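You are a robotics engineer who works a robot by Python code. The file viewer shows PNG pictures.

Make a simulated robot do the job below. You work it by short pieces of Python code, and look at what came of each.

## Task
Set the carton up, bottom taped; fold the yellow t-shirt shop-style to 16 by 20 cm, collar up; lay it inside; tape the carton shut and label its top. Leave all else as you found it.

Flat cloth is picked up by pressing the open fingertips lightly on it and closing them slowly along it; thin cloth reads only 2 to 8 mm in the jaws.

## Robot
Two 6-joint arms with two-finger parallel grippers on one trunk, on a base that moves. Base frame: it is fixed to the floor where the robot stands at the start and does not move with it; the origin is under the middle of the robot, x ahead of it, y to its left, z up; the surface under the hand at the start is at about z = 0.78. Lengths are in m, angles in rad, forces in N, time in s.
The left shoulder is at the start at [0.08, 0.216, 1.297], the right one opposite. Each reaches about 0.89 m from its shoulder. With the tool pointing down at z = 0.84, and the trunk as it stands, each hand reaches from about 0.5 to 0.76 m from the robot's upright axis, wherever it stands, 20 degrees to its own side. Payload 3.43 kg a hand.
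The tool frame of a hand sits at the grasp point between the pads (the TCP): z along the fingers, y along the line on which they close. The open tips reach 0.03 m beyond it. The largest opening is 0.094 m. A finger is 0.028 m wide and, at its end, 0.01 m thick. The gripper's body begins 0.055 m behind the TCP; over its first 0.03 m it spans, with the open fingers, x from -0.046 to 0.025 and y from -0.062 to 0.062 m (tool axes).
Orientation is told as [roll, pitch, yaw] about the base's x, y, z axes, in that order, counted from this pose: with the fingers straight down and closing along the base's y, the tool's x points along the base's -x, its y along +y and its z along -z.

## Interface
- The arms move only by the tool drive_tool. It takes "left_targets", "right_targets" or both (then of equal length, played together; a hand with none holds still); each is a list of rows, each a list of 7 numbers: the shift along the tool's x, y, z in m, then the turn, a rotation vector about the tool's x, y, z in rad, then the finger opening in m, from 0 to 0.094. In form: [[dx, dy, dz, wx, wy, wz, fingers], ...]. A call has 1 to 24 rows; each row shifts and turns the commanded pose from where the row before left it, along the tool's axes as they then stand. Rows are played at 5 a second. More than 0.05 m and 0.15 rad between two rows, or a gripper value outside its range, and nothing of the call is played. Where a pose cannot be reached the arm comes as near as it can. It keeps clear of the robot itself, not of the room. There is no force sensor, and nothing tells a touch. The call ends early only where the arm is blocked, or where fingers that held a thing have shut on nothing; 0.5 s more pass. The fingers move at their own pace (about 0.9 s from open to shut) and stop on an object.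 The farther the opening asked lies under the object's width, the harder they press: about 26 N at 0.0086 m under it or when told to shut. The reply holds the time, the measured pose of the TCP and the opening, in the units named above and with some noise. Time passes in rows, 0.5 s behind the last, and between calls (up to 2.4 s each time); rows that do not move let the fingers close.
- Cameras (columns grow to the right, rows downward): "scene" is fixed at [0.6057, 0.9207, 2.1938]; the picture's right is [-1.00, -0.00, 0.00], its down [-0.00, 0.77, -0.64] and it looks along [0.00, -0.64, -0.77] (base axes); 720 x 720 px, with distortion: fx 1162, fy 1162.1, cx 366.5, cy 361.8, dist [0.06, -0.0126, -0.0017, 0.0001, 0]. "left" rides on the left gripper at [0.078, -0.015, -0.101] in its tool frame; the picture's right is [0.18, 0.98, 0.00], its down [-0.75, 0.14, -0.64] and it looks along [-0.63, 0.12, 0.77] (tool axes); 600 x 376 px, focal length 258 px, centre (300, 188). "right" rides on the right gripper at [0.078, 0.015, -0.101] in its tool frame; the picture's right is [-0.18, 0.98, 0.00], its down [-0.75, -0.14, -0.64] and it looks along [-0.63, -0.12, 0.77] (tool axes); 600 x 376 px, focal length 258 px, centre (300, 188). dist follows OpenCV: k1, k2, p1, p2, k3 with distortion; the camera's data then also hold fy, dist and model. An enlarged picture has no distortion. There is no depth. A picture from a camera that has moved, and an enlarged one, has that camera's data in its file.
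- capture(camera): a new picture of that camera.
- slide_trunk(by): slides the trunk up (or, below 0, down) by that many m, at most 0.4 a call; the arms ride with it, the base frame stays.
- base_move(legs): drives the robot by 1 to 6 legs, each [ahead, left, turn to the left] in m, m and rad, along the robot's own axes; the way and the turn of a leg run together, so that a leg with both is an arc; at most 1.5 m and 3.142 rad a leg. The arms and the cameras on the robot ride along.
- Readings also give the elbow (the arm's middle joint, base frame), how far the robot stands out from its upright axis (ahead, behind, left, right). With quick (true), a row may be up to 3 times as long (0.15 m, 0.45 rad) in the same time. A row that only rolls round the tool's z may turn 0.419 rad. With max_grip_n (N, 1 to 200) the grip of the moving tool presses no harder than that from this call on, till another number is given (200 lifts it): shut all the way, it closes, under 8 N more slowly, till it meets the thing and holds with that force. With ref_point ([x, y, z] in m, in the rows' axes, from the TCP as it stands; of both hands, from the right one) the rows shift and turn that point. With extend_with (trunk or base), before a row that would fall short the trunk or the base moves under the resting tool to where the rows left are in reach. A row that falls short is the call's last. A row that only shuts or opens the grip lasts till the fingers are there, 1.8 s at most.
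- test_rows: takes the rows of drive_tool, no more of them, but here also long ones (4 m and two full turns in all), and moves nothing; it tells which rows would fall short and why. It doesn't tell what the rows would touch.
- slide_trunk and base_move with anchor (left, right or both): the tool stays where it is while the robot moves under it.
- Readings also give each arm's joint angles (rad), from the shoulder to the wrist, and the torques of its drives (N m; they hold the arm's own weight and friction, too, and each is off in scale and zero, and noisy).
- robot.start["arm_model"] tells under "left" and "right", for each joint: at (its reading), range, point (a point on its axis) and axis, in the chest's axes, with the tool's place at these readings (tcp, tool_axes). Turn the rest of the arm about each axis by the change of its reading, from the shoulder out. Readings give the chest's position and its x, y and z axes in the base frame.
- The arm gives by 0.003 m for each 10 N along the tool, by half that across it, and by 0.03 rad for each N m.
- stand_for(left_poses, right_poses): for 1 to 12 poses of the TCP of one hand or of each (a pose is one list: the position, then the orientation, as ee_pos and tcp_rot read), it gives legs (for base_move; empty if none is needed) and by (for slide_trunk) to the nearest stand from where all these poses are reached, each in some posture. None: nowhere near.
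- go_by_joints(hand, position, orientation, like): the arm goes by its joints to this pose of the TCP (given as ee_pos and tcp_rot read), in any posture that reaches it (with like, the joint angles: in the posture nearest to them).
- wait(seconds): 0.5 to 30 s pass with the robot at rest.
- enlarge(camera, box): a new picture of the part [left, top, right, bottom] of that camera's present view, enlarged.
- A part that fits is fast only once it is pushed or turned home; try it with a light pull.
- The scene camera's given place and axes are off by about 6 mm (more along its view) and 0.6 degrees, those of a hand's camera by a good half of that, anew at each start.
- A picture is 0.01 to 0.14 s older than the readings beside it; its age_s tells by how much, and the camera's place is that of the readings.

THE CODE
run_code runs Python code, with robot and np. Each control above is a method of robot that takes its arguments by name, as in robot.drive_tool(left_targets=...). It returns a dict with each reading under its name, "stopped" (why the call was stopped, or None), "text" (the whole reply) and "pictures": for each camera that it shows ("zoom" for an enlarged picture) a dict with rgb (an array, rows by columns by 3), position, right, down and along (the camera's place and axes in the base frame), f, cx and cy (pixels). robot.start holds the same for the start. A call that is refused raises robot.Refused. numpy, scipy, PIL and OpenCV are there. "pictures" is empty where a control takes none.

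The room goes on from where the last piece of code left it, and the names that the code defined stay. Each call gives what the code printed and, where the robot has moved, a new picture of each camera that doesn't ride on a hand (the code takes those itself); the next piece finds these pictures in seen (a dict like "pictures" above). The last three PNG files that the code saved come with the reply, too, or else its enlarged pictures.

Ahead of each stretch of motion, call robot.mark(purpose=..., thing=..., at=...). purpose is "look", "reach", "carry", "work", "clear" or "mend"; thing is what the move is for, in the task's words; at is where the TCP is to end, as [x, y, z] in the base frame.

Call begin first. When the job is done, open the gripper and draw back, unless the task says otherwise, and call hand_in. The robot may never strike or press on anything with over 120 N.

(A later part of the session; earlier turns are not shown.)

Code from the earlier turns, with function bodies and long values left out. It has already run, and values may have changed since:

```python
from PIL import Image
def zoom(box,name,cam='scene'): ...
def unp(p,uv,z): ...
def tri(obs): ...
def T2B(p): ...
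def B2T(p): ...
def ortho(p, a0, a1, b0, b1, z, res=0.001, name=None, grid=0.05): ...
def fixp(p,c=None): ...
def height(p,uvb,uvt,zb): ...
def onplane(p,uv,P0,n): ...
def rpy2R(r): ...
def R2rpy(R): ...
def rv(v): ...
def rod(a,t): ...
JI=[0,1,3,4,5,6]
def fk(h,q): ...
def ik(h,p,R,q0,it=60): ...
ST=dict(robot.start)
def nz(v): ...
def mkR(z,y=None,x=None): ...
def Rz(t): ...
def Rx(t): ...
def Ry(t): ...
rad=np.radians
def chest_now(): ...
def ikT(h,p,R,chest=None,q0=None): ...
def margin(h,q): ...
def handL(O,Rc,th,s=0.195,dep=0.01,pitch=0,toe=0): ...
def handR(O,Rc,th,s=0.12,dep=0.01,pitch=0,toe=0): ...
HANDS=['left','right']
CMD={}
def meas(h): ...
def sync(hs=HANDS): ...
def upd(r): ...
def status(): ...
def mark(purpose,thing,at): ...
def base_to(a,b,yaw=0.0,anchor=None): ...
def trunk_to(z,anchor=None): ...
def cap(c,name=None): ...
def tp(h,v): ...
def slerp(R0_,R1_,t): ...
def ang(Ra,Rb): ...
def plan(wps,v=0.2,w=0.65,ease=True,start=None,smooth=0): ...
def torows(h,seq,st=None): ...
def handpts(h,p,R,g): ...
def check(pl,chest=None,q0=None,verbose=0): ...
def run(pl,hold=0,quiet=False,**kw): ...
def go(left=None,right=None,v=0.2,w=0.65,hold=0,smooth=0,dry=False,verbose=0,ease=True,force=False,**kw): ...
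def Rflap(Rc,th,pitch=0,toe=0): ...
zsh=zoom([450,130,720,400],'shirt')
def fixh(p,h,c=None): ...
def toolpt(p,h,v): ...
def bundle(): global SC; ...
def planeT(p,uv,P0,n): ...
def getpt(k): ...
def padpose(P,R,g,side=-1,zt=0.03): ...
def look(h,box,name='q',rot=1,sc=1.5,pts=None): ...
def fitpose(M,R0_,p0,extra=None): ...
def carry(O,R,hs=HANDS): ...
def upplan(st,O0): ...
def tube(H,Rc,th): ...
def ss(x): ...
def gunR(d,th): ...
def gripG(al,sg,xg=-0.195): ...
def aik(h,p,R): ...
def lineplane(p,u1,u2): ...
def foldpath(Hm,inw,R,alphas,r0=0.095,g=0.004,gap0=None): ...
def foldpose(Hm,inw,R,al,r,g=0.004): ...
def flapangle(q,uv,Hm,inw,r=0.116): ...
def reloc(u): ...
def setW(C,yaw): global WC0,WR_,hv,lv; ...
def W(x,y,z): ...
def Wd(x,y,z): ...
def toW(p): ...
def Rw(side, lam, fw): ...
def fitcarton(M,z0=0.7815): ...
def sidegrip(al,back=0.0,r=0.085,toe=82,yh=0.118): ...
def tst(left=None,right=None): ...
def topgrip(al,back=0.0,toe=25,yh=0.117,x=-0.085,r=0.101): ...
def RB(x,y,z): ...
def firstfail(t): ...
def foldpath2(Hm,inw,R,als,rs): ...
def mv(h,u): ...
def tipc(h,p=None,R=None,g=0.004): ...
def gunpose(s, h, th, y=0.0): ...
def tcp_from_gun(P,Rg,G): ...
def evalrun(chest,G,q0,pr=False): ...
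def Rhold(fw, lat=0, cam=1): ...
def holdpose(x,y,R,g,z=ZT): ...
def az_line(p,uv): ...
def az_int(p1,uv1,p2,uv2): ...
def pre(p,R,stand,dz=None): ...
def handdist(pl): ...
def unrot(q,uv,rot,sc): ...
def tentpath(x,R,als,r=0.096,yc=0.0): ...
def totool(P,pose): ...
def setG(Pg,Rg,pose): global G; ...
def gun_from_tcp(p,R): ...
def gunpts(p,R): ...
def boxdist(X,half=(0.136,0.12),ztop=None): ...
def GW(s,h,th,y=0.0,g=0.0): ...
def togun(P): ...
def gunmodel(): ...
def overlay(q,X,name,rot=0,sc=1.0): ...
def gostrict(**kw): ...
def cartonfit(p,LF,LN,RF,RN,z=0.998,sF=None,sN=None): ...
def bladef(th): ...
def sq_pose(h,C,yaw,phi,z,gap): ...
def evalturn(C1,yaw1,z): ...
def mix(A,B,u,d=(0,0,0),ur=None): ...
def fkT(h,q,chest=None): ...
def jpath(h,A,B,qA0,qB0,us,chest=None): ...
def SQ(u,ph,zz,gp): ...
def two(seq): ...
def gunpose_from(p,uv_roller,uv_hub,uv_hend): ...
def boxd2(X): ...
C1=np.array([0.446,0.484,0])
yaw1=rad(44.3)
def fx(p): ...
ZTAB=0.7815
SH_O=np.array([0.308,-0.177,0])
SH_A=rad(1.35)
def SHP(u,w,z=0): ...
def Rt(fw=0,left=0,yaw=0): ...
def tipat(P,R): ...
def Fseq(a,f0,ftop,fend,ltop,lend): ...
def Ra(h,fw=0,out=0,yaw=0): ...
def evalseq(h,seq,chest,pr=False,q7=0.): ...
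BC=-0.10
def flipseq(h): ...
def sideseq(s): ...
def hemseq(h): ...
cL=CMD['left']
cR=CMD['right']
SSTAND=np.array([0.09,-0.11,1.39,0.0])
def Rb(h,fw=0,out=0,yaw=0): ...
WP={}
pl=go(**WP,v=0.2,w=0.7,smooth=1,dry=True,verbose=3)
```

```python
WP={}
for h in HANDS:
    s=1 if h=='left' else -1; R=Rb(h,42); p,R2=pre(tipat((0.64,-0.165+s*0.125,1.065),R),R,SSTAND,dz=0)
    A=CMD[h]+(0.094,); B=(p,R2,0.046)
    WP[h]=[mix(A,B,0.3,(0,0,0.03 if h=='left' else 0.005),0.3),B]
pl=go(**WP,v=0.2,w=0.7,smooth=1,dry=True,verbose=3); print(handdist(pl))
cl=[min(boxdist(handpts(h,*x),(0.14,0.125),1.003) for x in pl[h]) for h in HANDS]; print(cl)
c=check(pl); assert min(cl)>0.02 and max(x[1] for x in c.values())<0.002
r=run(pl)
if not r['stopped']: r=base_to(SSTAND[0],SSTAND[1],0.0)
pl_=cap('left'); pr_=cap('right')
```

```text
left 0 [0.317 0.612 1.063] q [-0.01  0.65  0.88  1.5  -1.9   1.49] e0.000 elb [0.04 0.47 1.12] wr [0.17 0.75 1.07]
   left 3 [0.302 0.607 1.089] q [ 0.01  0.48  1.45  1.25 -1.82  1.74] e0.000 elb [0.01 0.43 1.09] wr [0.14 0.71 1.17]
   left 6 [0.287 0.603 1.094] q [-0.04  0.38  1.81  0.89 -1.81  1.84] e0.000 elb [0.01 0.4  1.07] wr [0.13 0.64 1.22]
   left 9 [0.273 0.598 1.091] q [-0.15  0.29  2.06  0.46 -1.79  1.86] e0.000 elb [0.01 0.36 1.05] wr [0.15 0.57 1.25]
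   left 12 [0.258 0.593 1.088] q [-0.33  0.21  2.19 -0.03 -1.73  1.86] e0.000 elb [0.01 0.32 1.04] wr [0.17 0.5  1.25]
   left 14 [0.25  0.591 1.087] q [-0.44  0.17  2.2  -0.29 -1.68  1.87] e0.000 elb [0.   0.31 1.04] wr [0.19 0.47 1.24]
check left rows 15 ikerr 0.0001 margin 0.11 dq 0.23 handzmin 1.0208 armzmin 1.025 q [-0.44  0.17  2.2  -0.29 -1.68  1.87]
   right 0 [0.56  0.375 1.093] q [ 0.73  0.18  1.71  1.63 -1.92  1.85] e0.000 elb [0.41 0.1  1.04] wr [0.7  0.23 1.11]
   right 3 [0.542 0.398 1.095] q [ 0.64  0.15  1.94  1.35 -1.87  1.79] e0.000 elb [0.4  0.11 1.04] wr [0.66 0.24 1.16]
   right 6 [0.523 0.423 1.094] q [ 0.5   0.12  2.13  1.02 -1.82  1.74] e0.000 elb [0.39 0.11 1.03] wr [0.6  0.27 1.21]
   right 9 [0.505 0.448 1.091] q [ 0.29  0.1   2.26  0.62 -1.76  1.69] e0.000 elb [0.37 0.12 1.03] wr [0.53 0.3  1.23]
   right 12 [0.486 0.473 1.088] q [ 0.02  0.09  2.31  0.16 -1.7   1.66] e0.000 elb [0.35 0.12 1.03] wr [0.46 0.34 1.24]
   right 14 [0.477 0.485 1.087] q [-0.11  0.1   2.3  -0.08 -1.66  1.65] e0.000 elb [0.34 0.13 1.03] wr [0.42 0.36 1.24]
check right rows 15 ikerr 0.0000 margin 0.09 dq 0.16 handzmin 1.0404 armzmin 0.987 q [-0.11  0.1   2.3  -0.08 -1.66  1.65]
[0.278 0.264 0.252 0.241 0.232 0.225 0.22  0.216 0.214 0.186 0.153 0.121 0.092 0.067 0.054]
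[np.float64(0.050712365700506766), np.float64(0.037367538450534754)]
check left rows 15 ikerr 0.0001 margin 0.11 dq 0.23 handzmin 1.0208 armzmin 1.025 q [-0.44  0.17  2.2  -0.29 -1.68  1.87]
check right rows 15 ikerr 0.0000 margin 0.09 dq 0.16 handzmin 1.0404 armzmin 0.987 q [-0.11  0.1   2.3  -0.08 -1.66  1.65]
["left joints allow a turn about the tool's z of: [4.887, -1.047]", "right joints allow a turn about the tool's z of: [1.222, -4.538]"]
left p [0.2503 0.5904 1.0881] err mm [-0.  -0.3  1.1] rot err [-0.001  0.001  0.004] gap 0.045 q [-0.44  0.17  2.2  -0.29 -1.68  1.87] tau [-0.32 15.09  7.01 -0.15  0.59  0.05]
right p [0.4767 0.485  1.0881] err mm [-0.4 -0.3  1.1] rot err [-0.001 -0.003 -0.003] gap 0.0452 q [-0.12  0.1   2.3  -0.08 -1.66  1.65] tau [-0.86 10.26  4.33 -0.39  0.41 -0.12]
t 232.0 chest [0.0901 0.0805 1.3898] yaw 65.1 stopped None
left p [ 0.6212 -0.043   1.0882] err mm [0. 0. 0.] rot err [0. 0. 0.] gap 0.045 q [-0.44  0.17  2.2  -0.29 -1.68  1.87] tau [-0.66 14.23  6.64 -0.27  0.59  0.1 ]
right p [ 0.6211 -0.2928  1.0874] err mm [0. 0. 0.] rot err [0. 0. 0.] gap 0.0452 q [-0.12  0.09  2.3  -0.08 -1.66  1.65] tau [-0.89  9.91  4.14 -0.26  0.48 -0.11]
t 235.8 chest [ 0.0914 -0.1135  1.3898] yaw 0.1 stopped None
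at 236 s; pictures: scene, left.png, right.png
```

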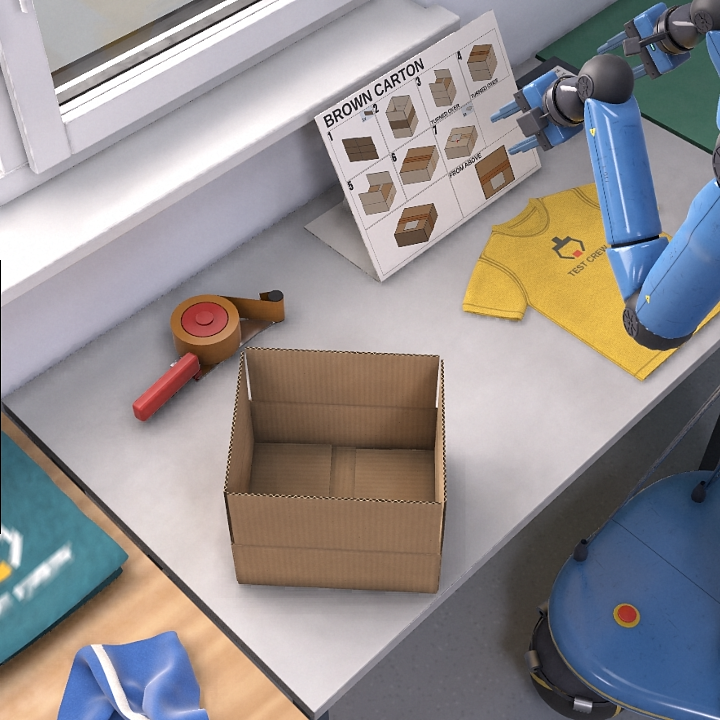

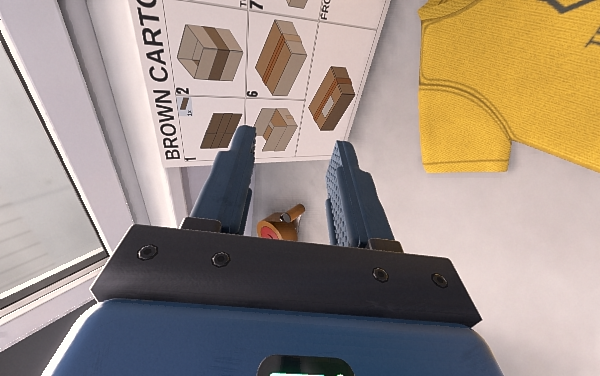

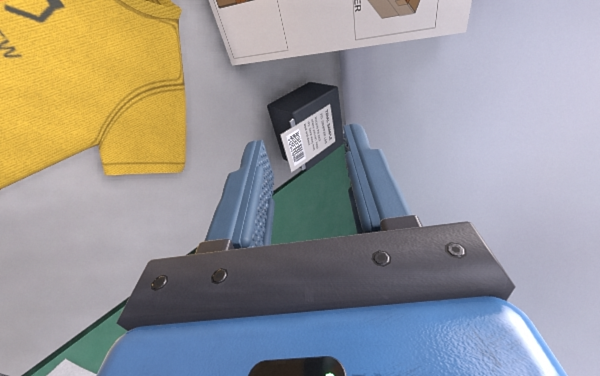

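```python
LB1=look('right',[250,70,360,180],'lb',rot=0,sc=1.5)
qL=fixh(zoom([380,0,600,200],'ql','left'),'left'); qR=fixh(zoom([0,0,220,200],'qr','right'),'right')
a=ortho(qL,0.50,0.74,-0.20,0.10,0.785,0.0005,None,0.05); b=ortho(qR,0.50,0.74,-0.44,-0.14,0.785,0.0005,None,0.05)
a2=ortho(fixp(zsh),0.50,0.74,-0.20,0.10,0.785,0.0005,None,0.05); b2=ortho(fixp(zsh),0.50,0.74,-0.44,-0.14,0.785,0.0005,None,0.05)
Image.fromarray(np.vstack([np.hstack([a,b]),np.hstack([a2,b2])])).save('o.png')
```

```text
at 236 s; pictures: ql.png, qr.png, o.png
```

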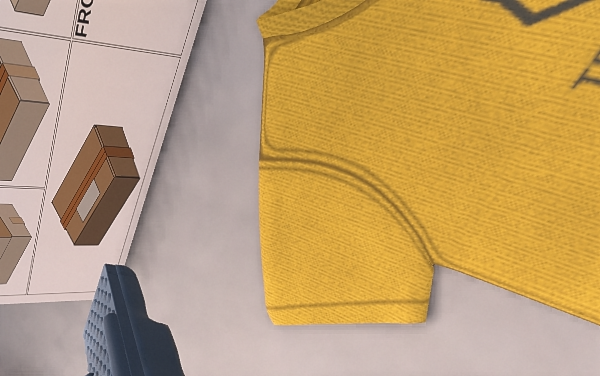

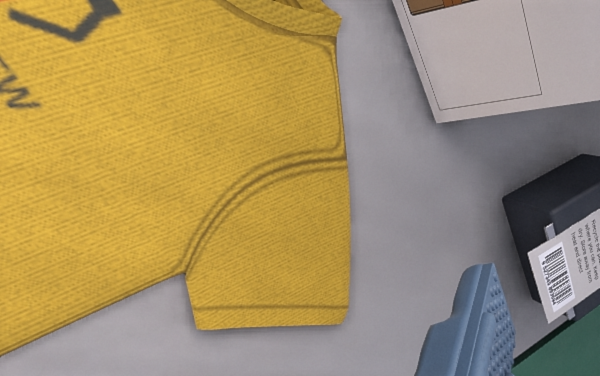

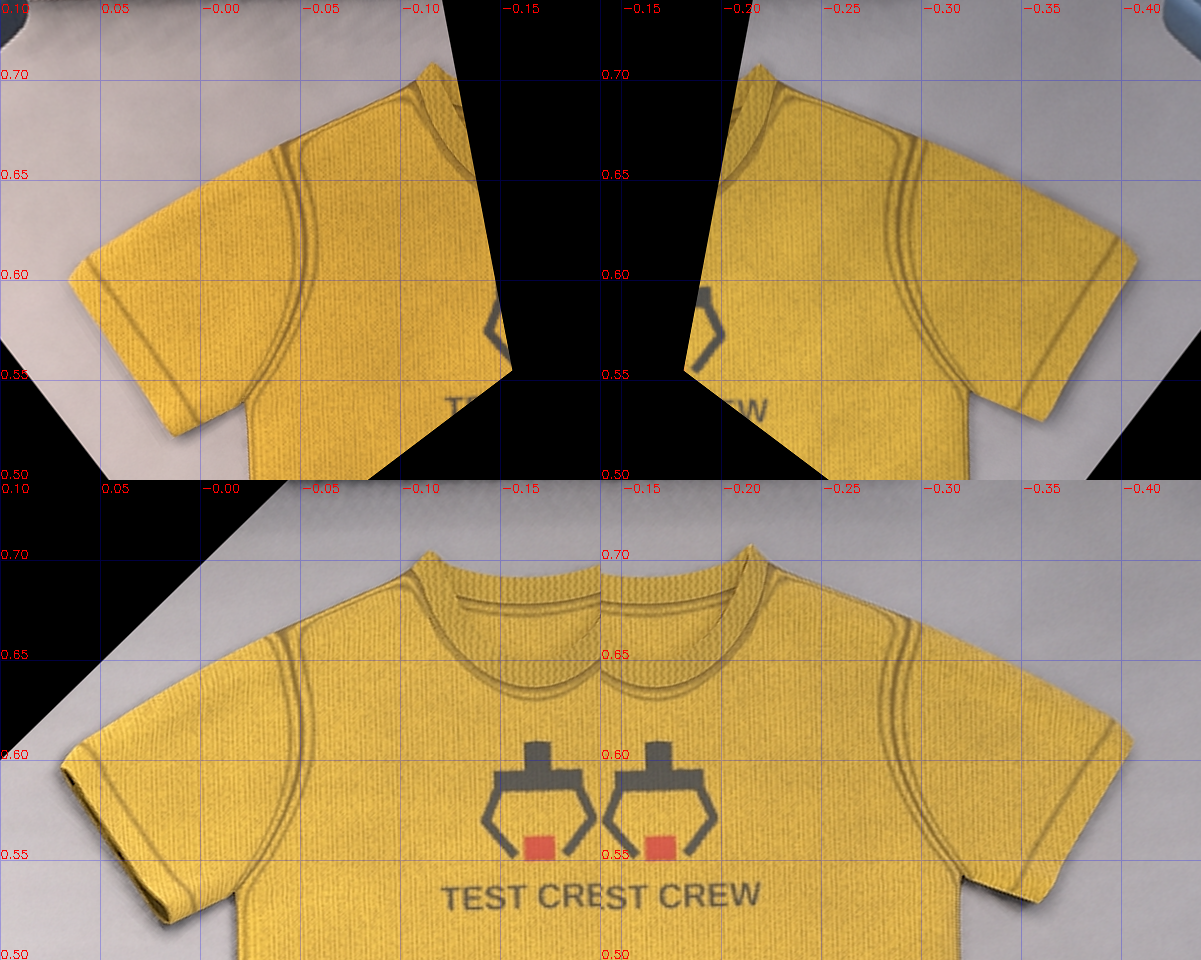

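```python
PK={'left':np.array([0.650,-0.045,ZTAB]),'right':np.array([0.654,-0.292,ZTAB])}
WP={h:[(tipat(PK[h]+[-0.005,0,0.12],Rb(h,12)),Rb(h,12),0.046),(tipat(PK[h]+[0,0,0.016],Rb(h)),Rb(h),0.046)] for h in HANDS}
r=go(**WP,v=[0.2,0.12],w=0.6,smooth=1)
qL=look('left',[200,60,420,230],'ql',rot=0); qR=look('right',[190,60,410,230],'qr',rot=0)
```

```text
check left rows 10 ikerr 0.0000 margin 0.26 dq 0.15 handzmin 0.7975 armzmin 0.905 q [-0.3   0.43  1.12  0.   -1.55  1.87]
check right rows 10 ikerr 0.0000 margin 0.25 dq 0.15 handzmin 0.7975 armzmin 0.905 q [-0.08  0.37  1.21 -0.   -1.58  1.65]
["left joints allow a turn about the tool's z of: [4.887, -1.047]", "right joints allow a turn about the tool's z of: [1.222, -4.538]"]
left p [ 0.6502 -0.0446  0.8272] err mm [ 0.2  0.4 -0.3] rot err [-0.002 -0.002  0.002] gap 0.045 q [-0.3   0.43  1.13  0.   -1.55  1.87] tau [-0.51 21.96  6.92 -0.02  0.03  0.01]
right p [ 0.6542 -0.2916  0.8278] err mm [0.2 0.4 0.3] rot err [-0.003 -0.002 -0.004] gap 0.0452 q [-0.08  0.37  1.22 -0.   -1.58  1.65] tau [-0.91 14.92  4.56 -0.27 -0.18 -0.15]
t 238.2 chest [ 0.0918 -0.1129  1.3898] yaw 0.1 stopped None
at 238 s; pictures: scene, ql.png, qr.png
```

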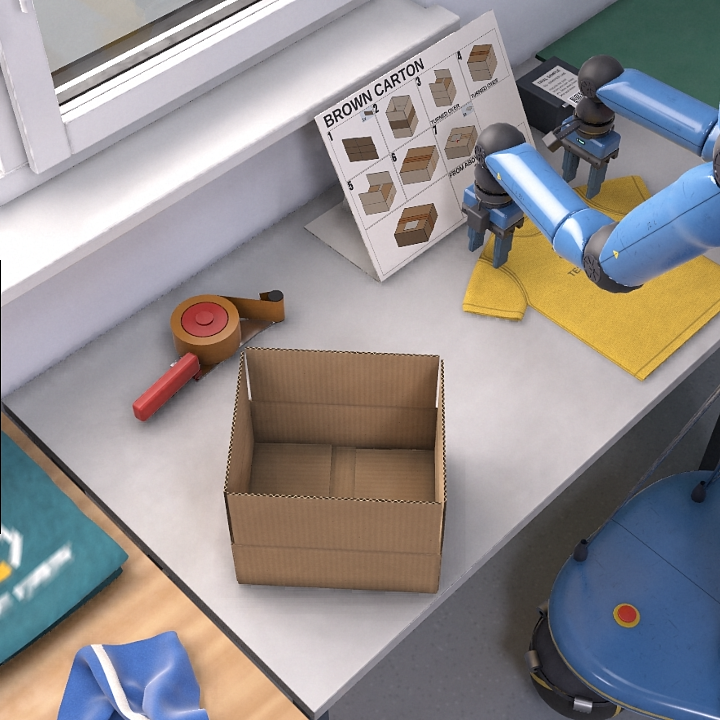

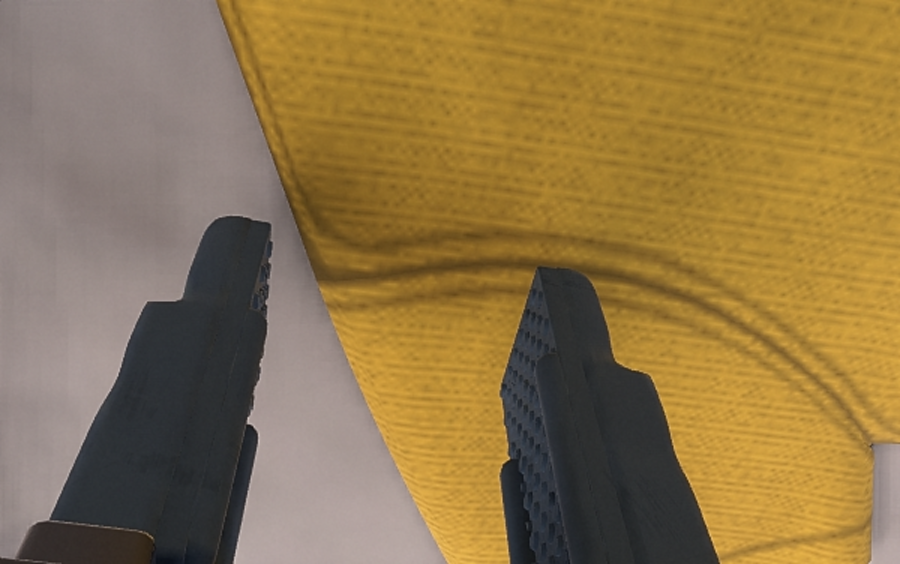

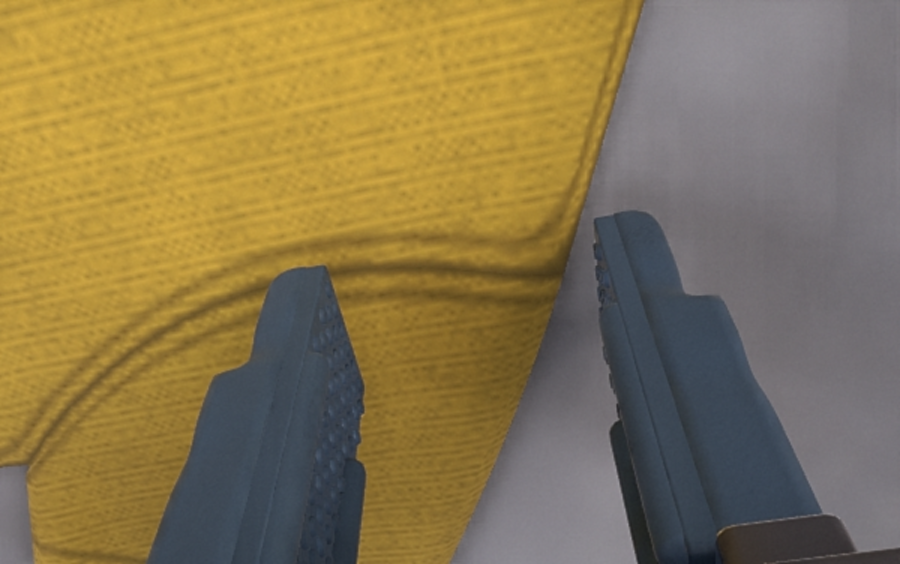

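```python
for q,uv in((qL,(318,282)),(qR,(563,277))):
    print([B2T(unp(q,unrot(q,uv,0,1.5),z))[0].round(4) for z in (0.783,0.787)])
PK['left']+= [-0.003,0,0]; PK['right']+=[-0.003,0,0]
WP={h:[(tipat(PK[h]+[0,0,0.0005],Rb(h)),Rb(h),0.046)] for h in HANDS}
r=go(**WP,v=0.03,hold=1)
qL=look('left',[200,60,420,230],'ql',rot=0); qR=look('right',[190,60,410,230],'qr',rot=0)
```

```text
[array([ 0.6642, -0.0399,  0.783 ]), array([ 0.6641, -0.0423,  0.787 ])]
[array([ 0.6714, -0.2972,  0.783 ]), array([ 0.6712, -0.2948,  0.787 ])]
check left rows 4 ikerr 0.0001 margin 0.46 dq 0.02 handzmin 0.7820 armzmin 0.890 q [-0.3   0.43  1.07  0.   -1.5   1.87]
check right rows 4 ikerr 0.0001 margin 0.43 dq 0.02 handzmin 0.7820 armzmin 0.890 q [-0.07  0.37  1.17 -0.   -1.54  1.65]
["left joints allow a turn about the tool's z of: [4.887, -1.047]", "right joints allow a turn about the tool's z of: [1.222, -4.538]"]
left p [ 0.6471 -0.0451  0.8129] err mm [ 0.1 -0.1  0.9] rot err [-0.002 -0.     0.002] gap 0.0448 q [-0.3   0.43  1.08  0.   -1.5   1.87] tau [-1.27 20.53  6.19  0.12  0.12  0.08]
right p [ 0.6514 -0.2917  0.8129] err mm [0.4 0.3 0.9] rot err [-0.003 -0.002 -0.002] gap 0.0452 q [-0.08  0.37  1.17 -0.   -1.54  1.65] tau [-0.83 14.7   3.99 -0.25 -0.13 -0.14]
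t 239.4 chest [ 0.0909 -0.1127  1.3899] yaw 0.1 stopped None
at 239 s; pictures: scene, ql.png, qr.png
```

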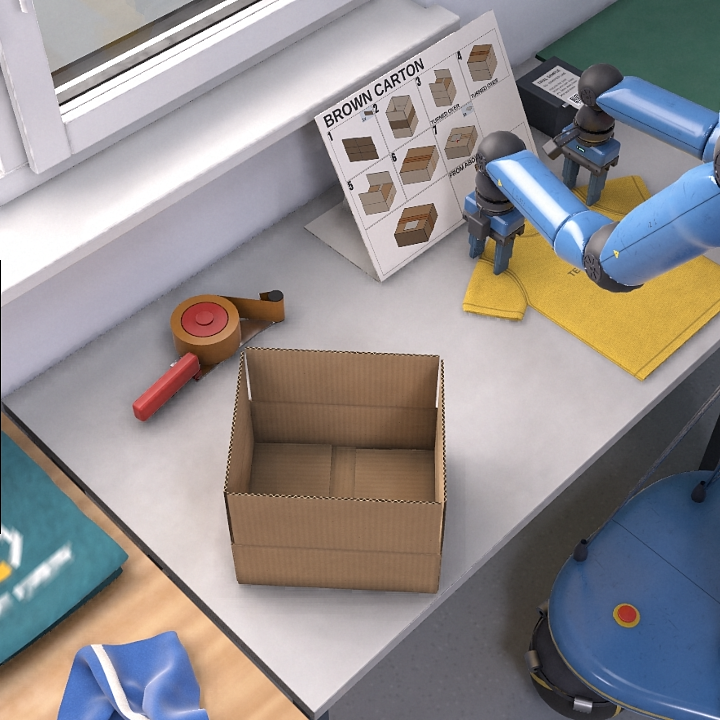

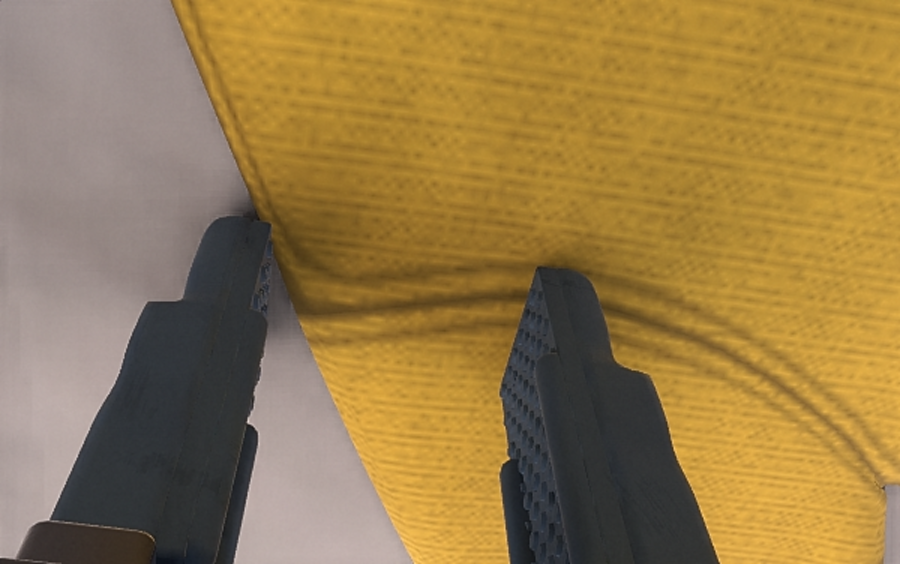

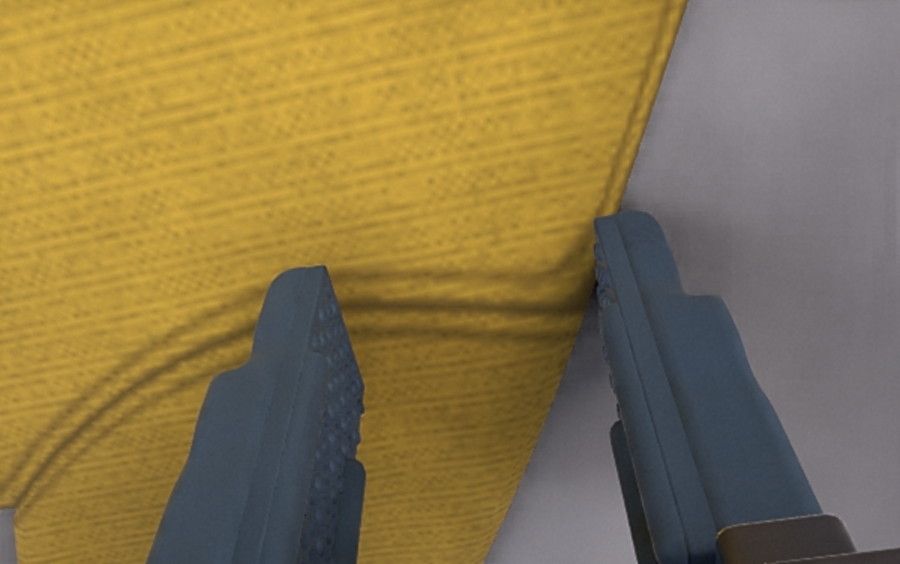

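```python
def pinch(hs,g0=0.046,dz=0.0012,step=0.007):
    pl={}
    for h in hs:
        p,R=CMD[h]; p=p-[0,0,dz]; gs=[g0]+list(np.arange(g0-step,0.0115,-step))+[0.0,0.0]
        pl[h]=[(p,R,float(g)) for g in gs]
    return run(pl)
r=pinch(HANDS)
qL=look('left',[200,60,420,230],'ql',rot=0); qR=look('right',[190,60,410,230],'qr',rot=0); pz=zoom([440,160,660,380],'c')
```

```text
["left joints allow a turn about the tool's z of: [4.887, -1.047]", "right joints allow a turn about the tool's z of: [1.222, -4.538]"]
left p [ 0.6474 -0.0455  0.8127] err mm [ 0.4 -0.5  1.9] rot err [-0.003 -0.002 -0.   ] gap 0.0079 q [-0.3   0.43  1.07  0.   -1.5   1.87] tau [-0.61 18.12  5.87  0.05  0.08 -0.02]
right p [ 0.6505 -0.2911  0.8126] err mm [-0.5  0.9  1.8] rot err [ 0.003 -0.002 -0.002] gap 0.0041 q [-0.08  0.37  1.17  0.   -1.54  1.65] tau [-0.64 13.55  3.6  -0.32 -0.05 -0.14]
t 246.7 chest [ 0.0902 -0.1126  1.3898] yaw 0.1 stopped None
at 247 s; pictures: scene, ql.png, qr.png, c.png
```

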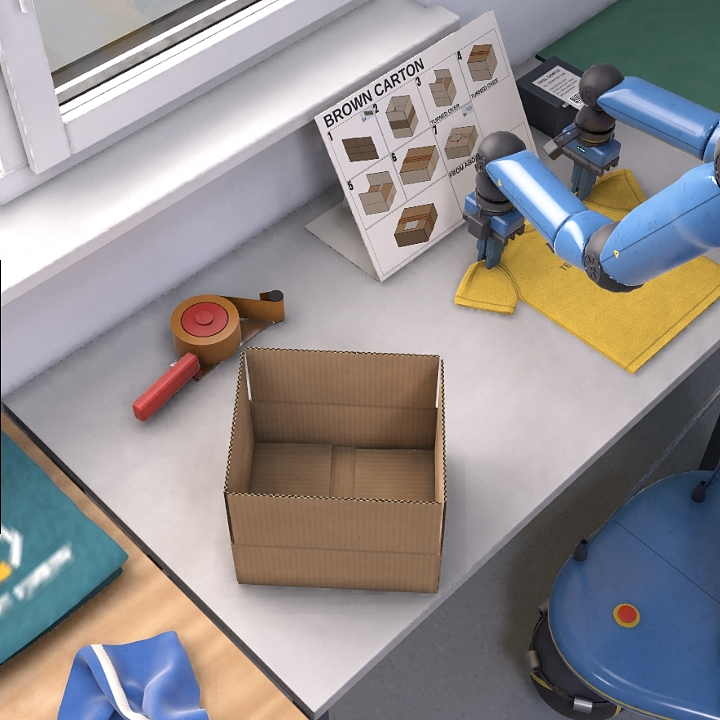

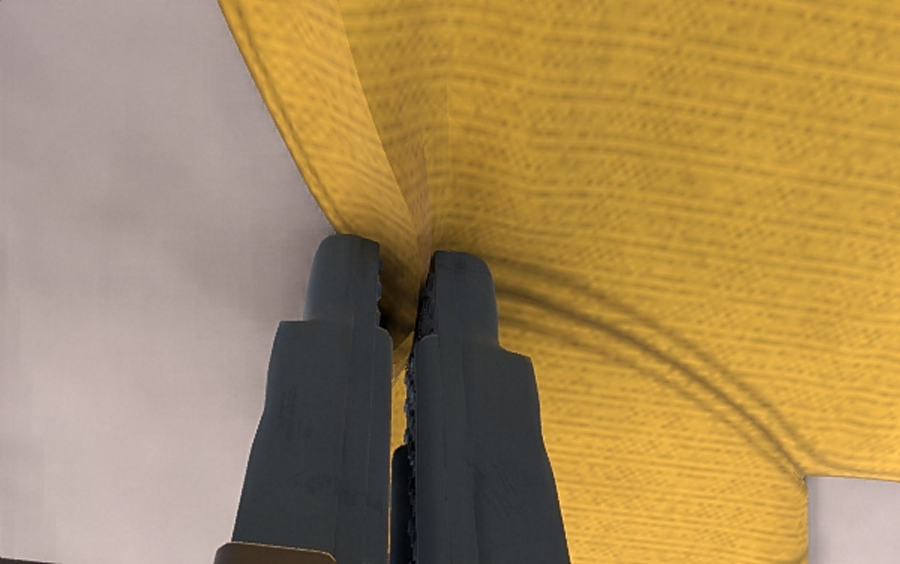

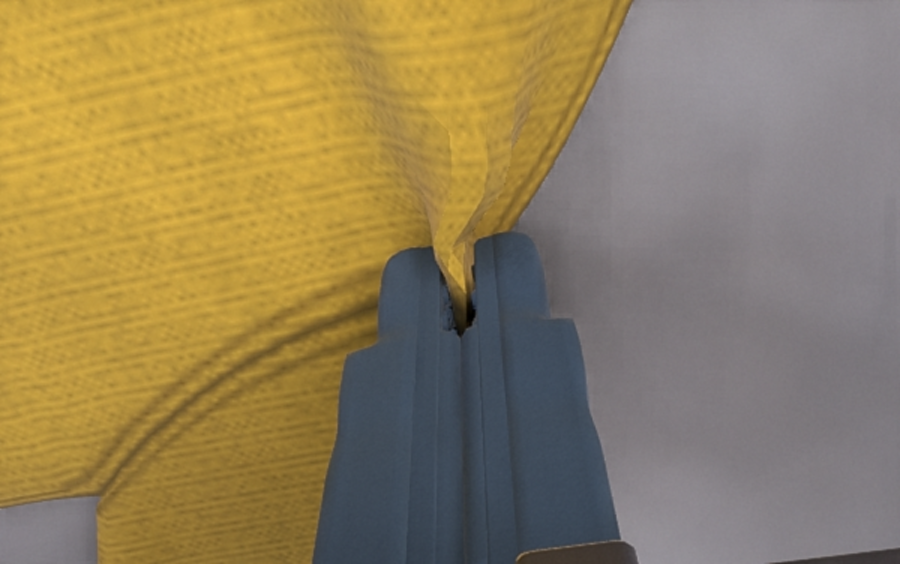

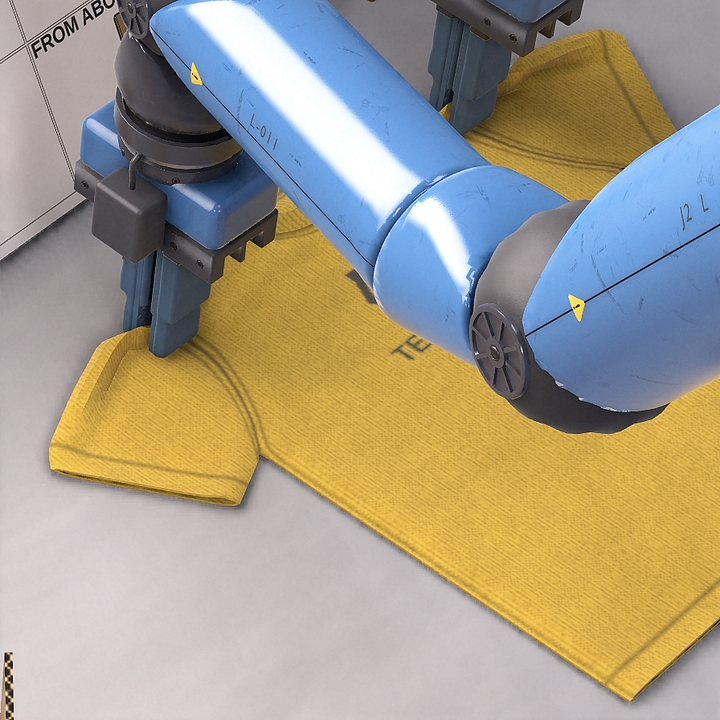

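```python
HALF=0.1235
def FL(a,bc,z,fw,out=0,half=None): 
    half=half or HALF
    return {h:(tipat((a+(-0.002 if h=='left' else 0.002),bc+(1 if h=='left' else -1)*half,z),Rb(h,fw,out)),Rb(h,fw,out),0.0) for h in HANDS}
def both(L): return {h:[x[h] for x in L] for h in HANDS}
mark('work','turn the yellow t-shirt face down',FL(0.33,BC,0.795,28)['right'][0])
r=go(**both([FL(0.645,-0.1685,0.81,0),FL(0.635,-0.16,0.93,16)]),v=[0.08,0.14],w=0.5)
pl_=cap('left'); pr_=cap('right')
```

```text
check left rows 8 ikerr 0.0000 margin 0.24 dq 0.14 handzmin 0.7878 armzmin 0.896 q [-0.34  0.24  1.8  -0.09 -1.77  1.88]
check right rows 8 ikerr 0.0000 margin 0.23 dq 0.14 handzmin 0.7878 armzmin 0.896 q [-0.11  0.19  1.86 -0.03 -1.77  1.67]
["left joints allow a turn about the tool's z of: [4.887, -1.047]", "right joints allow a turn about the tool's z of: [1.222, -4.538]"]
left p [ 0.6248 -0.036   0.9584] err mm [ 0.1  0.5 -0.4] rot err [-0.004  0.005 -0.002] gap 0.004 q [-0.34  0.24  1.8  -0.09 -1.78  1.87] tau [-0.66 17.5   7.51 -0.11  0.21  0.07]
right p [ 0.6292 -0.283   0.9585] err mm [ 0.5  0.5 -0.3] rot err [ 0.003  0.003 -0.002] gap 0.004 q [-0.11  0.19  1.86 -0.03 -1.78  1.67] tau [-0.56 12.5   4.36 -0.32  0.11 -0.17]
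t 248.9 chest [ 0.0921 -0.1129  1.3898] yaw 0.1 stopped None
at 250 s; pictures: scene, left.png, right.png
```

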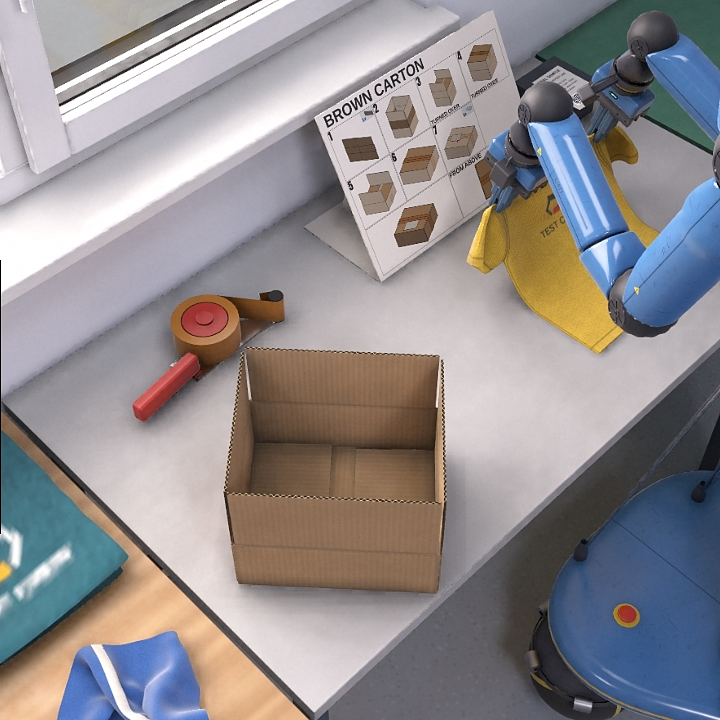

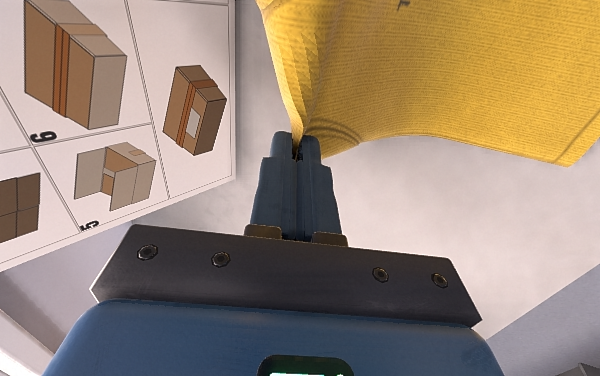

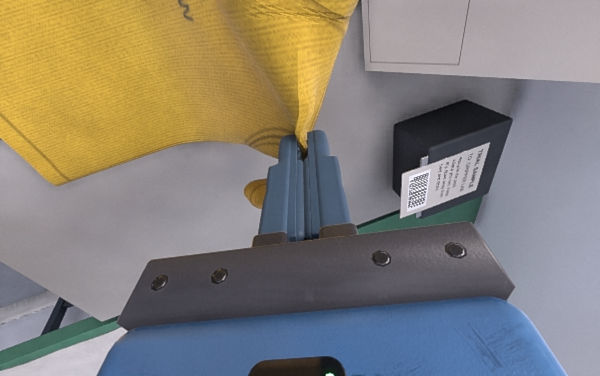

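```python
LB2=look('right',[380,85,530,235],'lb',rot=0,sc=1.5)
r=go(**both([FL(0.65,-0.135,1.06,35),FL(0.675,BC,1.165,52)]),v=0.16,w=0.55,hold=1)
pz=zoom([400,40,680,320],'c'); pl_=cap('left')
```

```text
check left rows 9 ikerr 0.0000 margin 0.21 dq 0.09 handzmin 0.9416 armzmin 0.999 q [-0.25  0.28  2.34 -0.2  -1.73  1.69]
check right rows 9 ikerr 0.0000 margin 0.21 dq 0.08 handzmin 0.9416 armzmin 0.995 q [-0.32  0.3   2.31 -0.25 -1.72  1.73]
["left joints allow a turn about the tool's z of: [4.712, -1.222]", "right joints allow a turn about the tool's z of: [1.222, -4.712]"]
left p [0.6493 0.0231 1.1834] err mm [-0.1 -0.4 -0.1] rot err [-0.002 -0.     0.005] gap 0.004 q [-0.25  0.28  2.34 -0.2  -1.73  1.7 ] tau [-0.81 14.95  5.39 -0.25  0.75  0.11]
right p [ 0.6536 -0.2236  1.1831] err mm [ 0.2 -0.1 -0.4] rot err [-0.    -0.    -0.002] gap 0.004 q [-0.32  0.3   2.3  -0.25 -1.72  1.73] tau [-0.28 12.1   4.2  -0.37  0.53 -0.13]
t 252.7 chest [ 0.0916 -0.113   1.3898] yaw 0.1 stopped None
at 254 s; pictures: scene, lb.png, c.png, left.png
```

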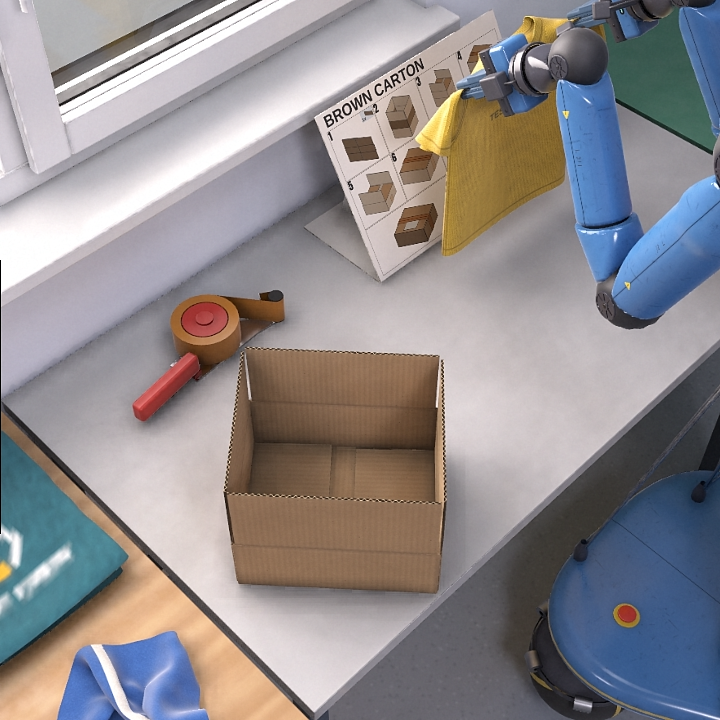

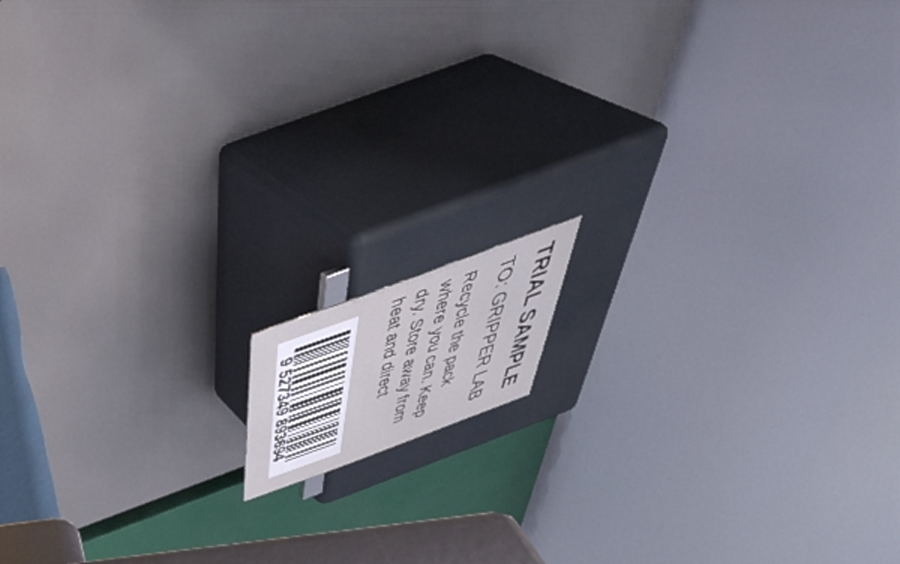

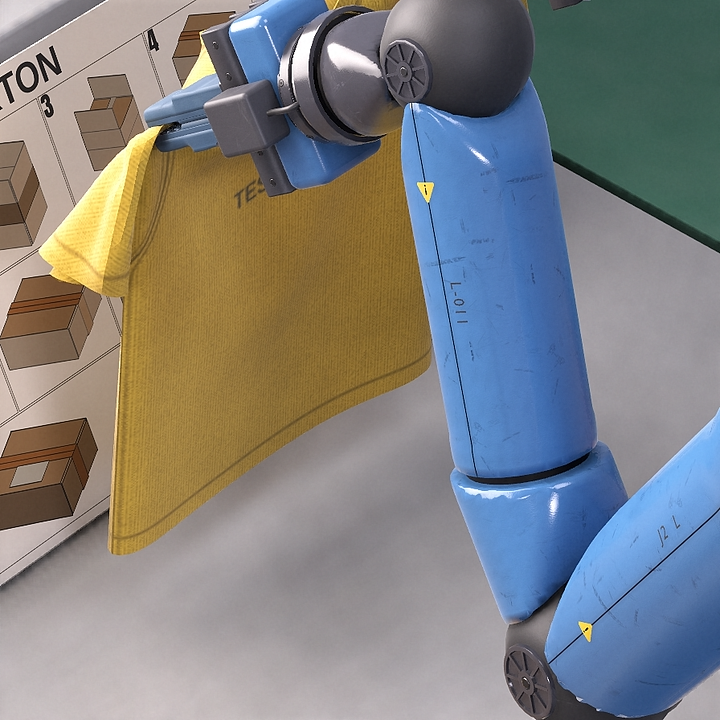

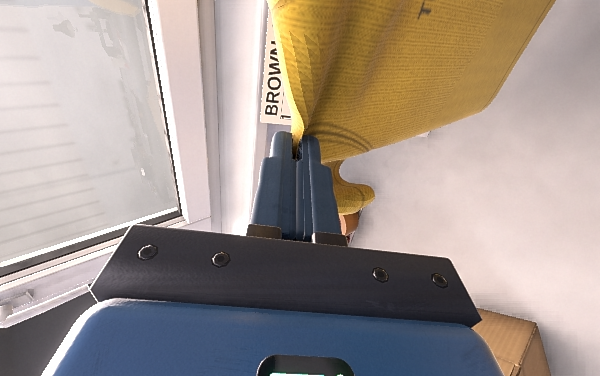

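```python
X,e=tri([(fixp(pz),(115,553)),(fixh(pl_,'left'),(488,108))]); print(B2T(X),e)
L=[FL(0.692,BC,1.15,52),FL(0.66,BC,1.10,50),FL(0.51,BC,0.955,42,5),FL(0.385,BC,0.832,33,10),FL(0.345,BC,0.796,30,12)]
pl=go(**both(L),v=[0.1,0.13,0.14,0.13,0.08],w=0.5,smooth=1,dry=True,verbose=4); print(handdist(pl))
```

```text
[0.6756 0.0332 0.8282] [np.float64(0.003307824701872382), np.float64(0.003307824701872466)]
   left 0 [0.656 0.023 1.175] q [-0.24  0.27  2.31 -0.19 -1.69  1.7 ] e0.000 elb [0.3  0.07 1.05] wr [0.49 0.02 1.3 ]
   left 4 [0.614 0.024 1.099] q [-0.26  0.05  2.34 -0.18 -1.54  1.75] e0.000 elb [0.22 0.09 1.03] wr [0.46 0.03 1.23]
   left 8 [0.536 0.025 1.023] q [-0.29 -0.26  2.4  -0.15 -1.37  1.81] e0.000 elb [0.12 0.12 1.03] wr [0.39 0.04 1.17]
   left 12 [0.46  0.027 0.949] q [-0.33 -0.52  2.36 -0.12 -1.14  1.87] e0.000 elb [0.03 0.15 1.06] wr [0.33 0.05 1.11]
   left 16 [0.388 0.028 0.877] q [-0.39 -0.7   2.25 -0.08 -0.93  1.94] e0.000 elb [-0.02  0.18  1.09] wr [0.27 0.06 1.04]
   left 20 [0.336 0.03  0.828] q [-0.47 -0.79  2.13 -0.06 -0.78  2.01] e0.000 elb [-0.04  0.21  1.11] wr [0.23 0.07 1.  ]
   left 21 [0.328 0.03  0.821] q [-0.49 -0.8   2.12 -0.07 -0.76  2.04] e0.000 elb [-0.03  0.21  1.11] wr [0.23 0.07 1.  ]
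check left rows 22 ikerr 0.0000 margin 0.17 dq 0.08 handzmin 0.7885 armzmin 0.881 q [-0.49 -0.8   2.12 -0.07 -0.76  2.04]
   right 0 [ 0.66  -0.224  1.175] q [-0.31  0.29  2.28 -0.25 -1.68  1.74] e0.000 elb [ 0.31 -0.29  1.05] wr [ 0.5  -0.22  1.3 ]
   right 4 [ 0.618 -0.224  1.099] q [-0.33  0.07  2.3  -0.24 -1.55  1.8 ] e0.000 elb [ 0.23 -0.31  1.03] wr [ 0.46 -0.23  1.23]
   right 8 [ 0.54  -0.225  1.023] q [-0.38 -0.22  2.37 -0.21 -1.39  1.89] e0.000 elb [ 0.13 -0.35  1.03] wr [ 0.4  -0.24  1.17]
   right 12 [ 0.464 -0.227  0.949] q [-0.46 -0.48  2.34 -0.2  -1.18  2.  ] e0.000 elb [ 0.05 -0.39  1.05] wr [ 0.33 -0.25  1.11]
   right 16 [ 0.392 -0.228  0.877] q [-0.57 -0.66  2.23 -0.2  -0.98  2.16] e0.000 elb [ 0.01 -0.43  1.08] wr [ 0.28 -0.26  1.04]
   right 20 [ 0.34  -0.23   0.828] q [-0.71 -0.74  2.12 -0.23 -0.85  2.33] e0.000 elb [ 0.01 -0.47  1.1 ] wr [ 0.24 -0.27  1.  ]
   right 21 [ 0.332 -0.23   0.821] q [-0.75 -0.75  2.1  -0.25 -0.84  2.38] e0.000 elb [ 0.01 -0.48  1.1 ] wr [ 0.23 -0.27  1.  ]
check right rows 22 ikerr 0.0000 margin 0.20 dq 0.07 handzmin 0.7885 armzmin 0.881 q [-0.75 -0.75  2.1  -0.25 -0.84  2.38]
[0.051 0.051 0.051 0.051 0.054 0.057 0.059 0.062 0.065 0.068 0.071 0.074 0.077 0.08  0.084 0.087 0.09  0.094 0.097 0.099 0.102 0.104]
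at 254 s; pictures: none, as the robot has not moved
```

```python
r=run(pl)
pz=fixp(zoom([430,180,720,470],'c')); pl_=cap('left'); pr_=cap('right')
```

```text
["left joints allow a turn about the tool's z of: [5.061, -0.873]", "right joints allow a turn about the tool's z of: [0.524, -5.411]"]
left p [0.3294 0.0288 0.821 ] err mm [ 1.1 -0.9 -0.4] rot err [-0.004 -0.     0.001] gap 0.0038 q [-0.49 -0.79  2.11 -0.07 -0.76  2.04] tau [-0.85 -6.7   6.71 -0.22  0.37  0.16]
right p [ 0.3324 -0.2298  0.821 ] err mm [ 0.  -0.  -0.4] rot err [-0.001 -0.003 -0.002] gap 0.004 q [-0.75 -0.75  2.1  -0.26 -0.84  2.39] tau [-0.43 -3.04  5.04 -0.47  0.18 -0.21]
t 259.7 chest [ 0.0913 -0.1128  1.3898] yaw 0.1 stopped None
at 260 s; pictures: scene, c.png, left.png, right.png
```

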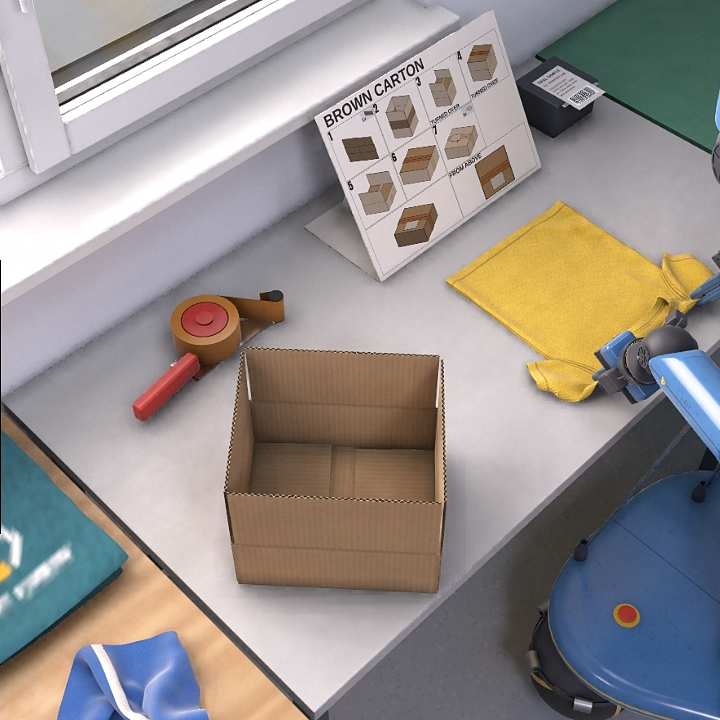

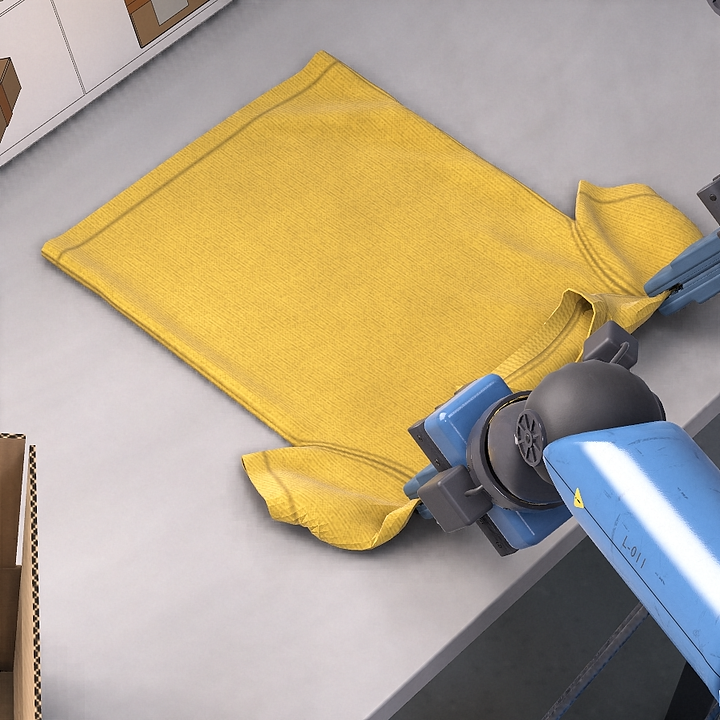

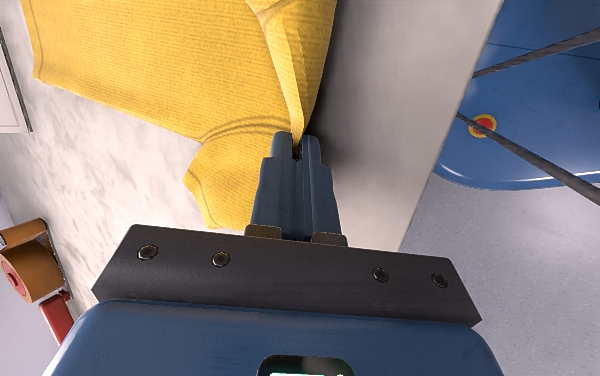

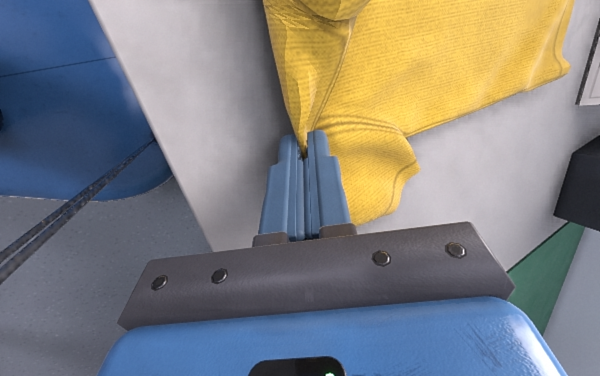

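```python
X=FL(0.343,BC,0.7985,28,10)
mark('clear','yellow t-shirt',X['right'][0])
r=run({h:[(X[h][0],X[h][1],0.034)]*3 for h in HANDS})
pz=fixp(zoom([430,180,720,470],'c')); pl_=cap('left'); pr_=cap('right')
```

```text
["left joints allow a turn about the tool's z of: [5.061, -0.873]", "right joints allow a turn about the tool's z of: [0.524, -5.411]"]
left p [0.3273 0.0276 0.8241] err mm [ 0.1 -1.1 -0.5] rot err [-0.003 -0.004  0.   ] gap 0.0338 q [-0.57 -0.78  2.13 -0.13 -0.84  2.16] tau [-0.76 -6.11  7.17 -0.14  0.46  0.01]
right p [ 0.3306 -0.2287  0.8249] err mm [-0.6 -0.   0.3] rot err [ 0.001 -0.001  0.001] gap 0.0338 q [-0.78 -0.73  2.13 -0.26 -0.93  2.41] tau [-0.85 -2.85  4.58 -0.47  0.26 -0.03]
t 260.5 chest [ 0.0907 -0.113   1.3898] yaw 0.1 stopped None
at 261 s; pictures: scene, c.png, left.png, right.png
```

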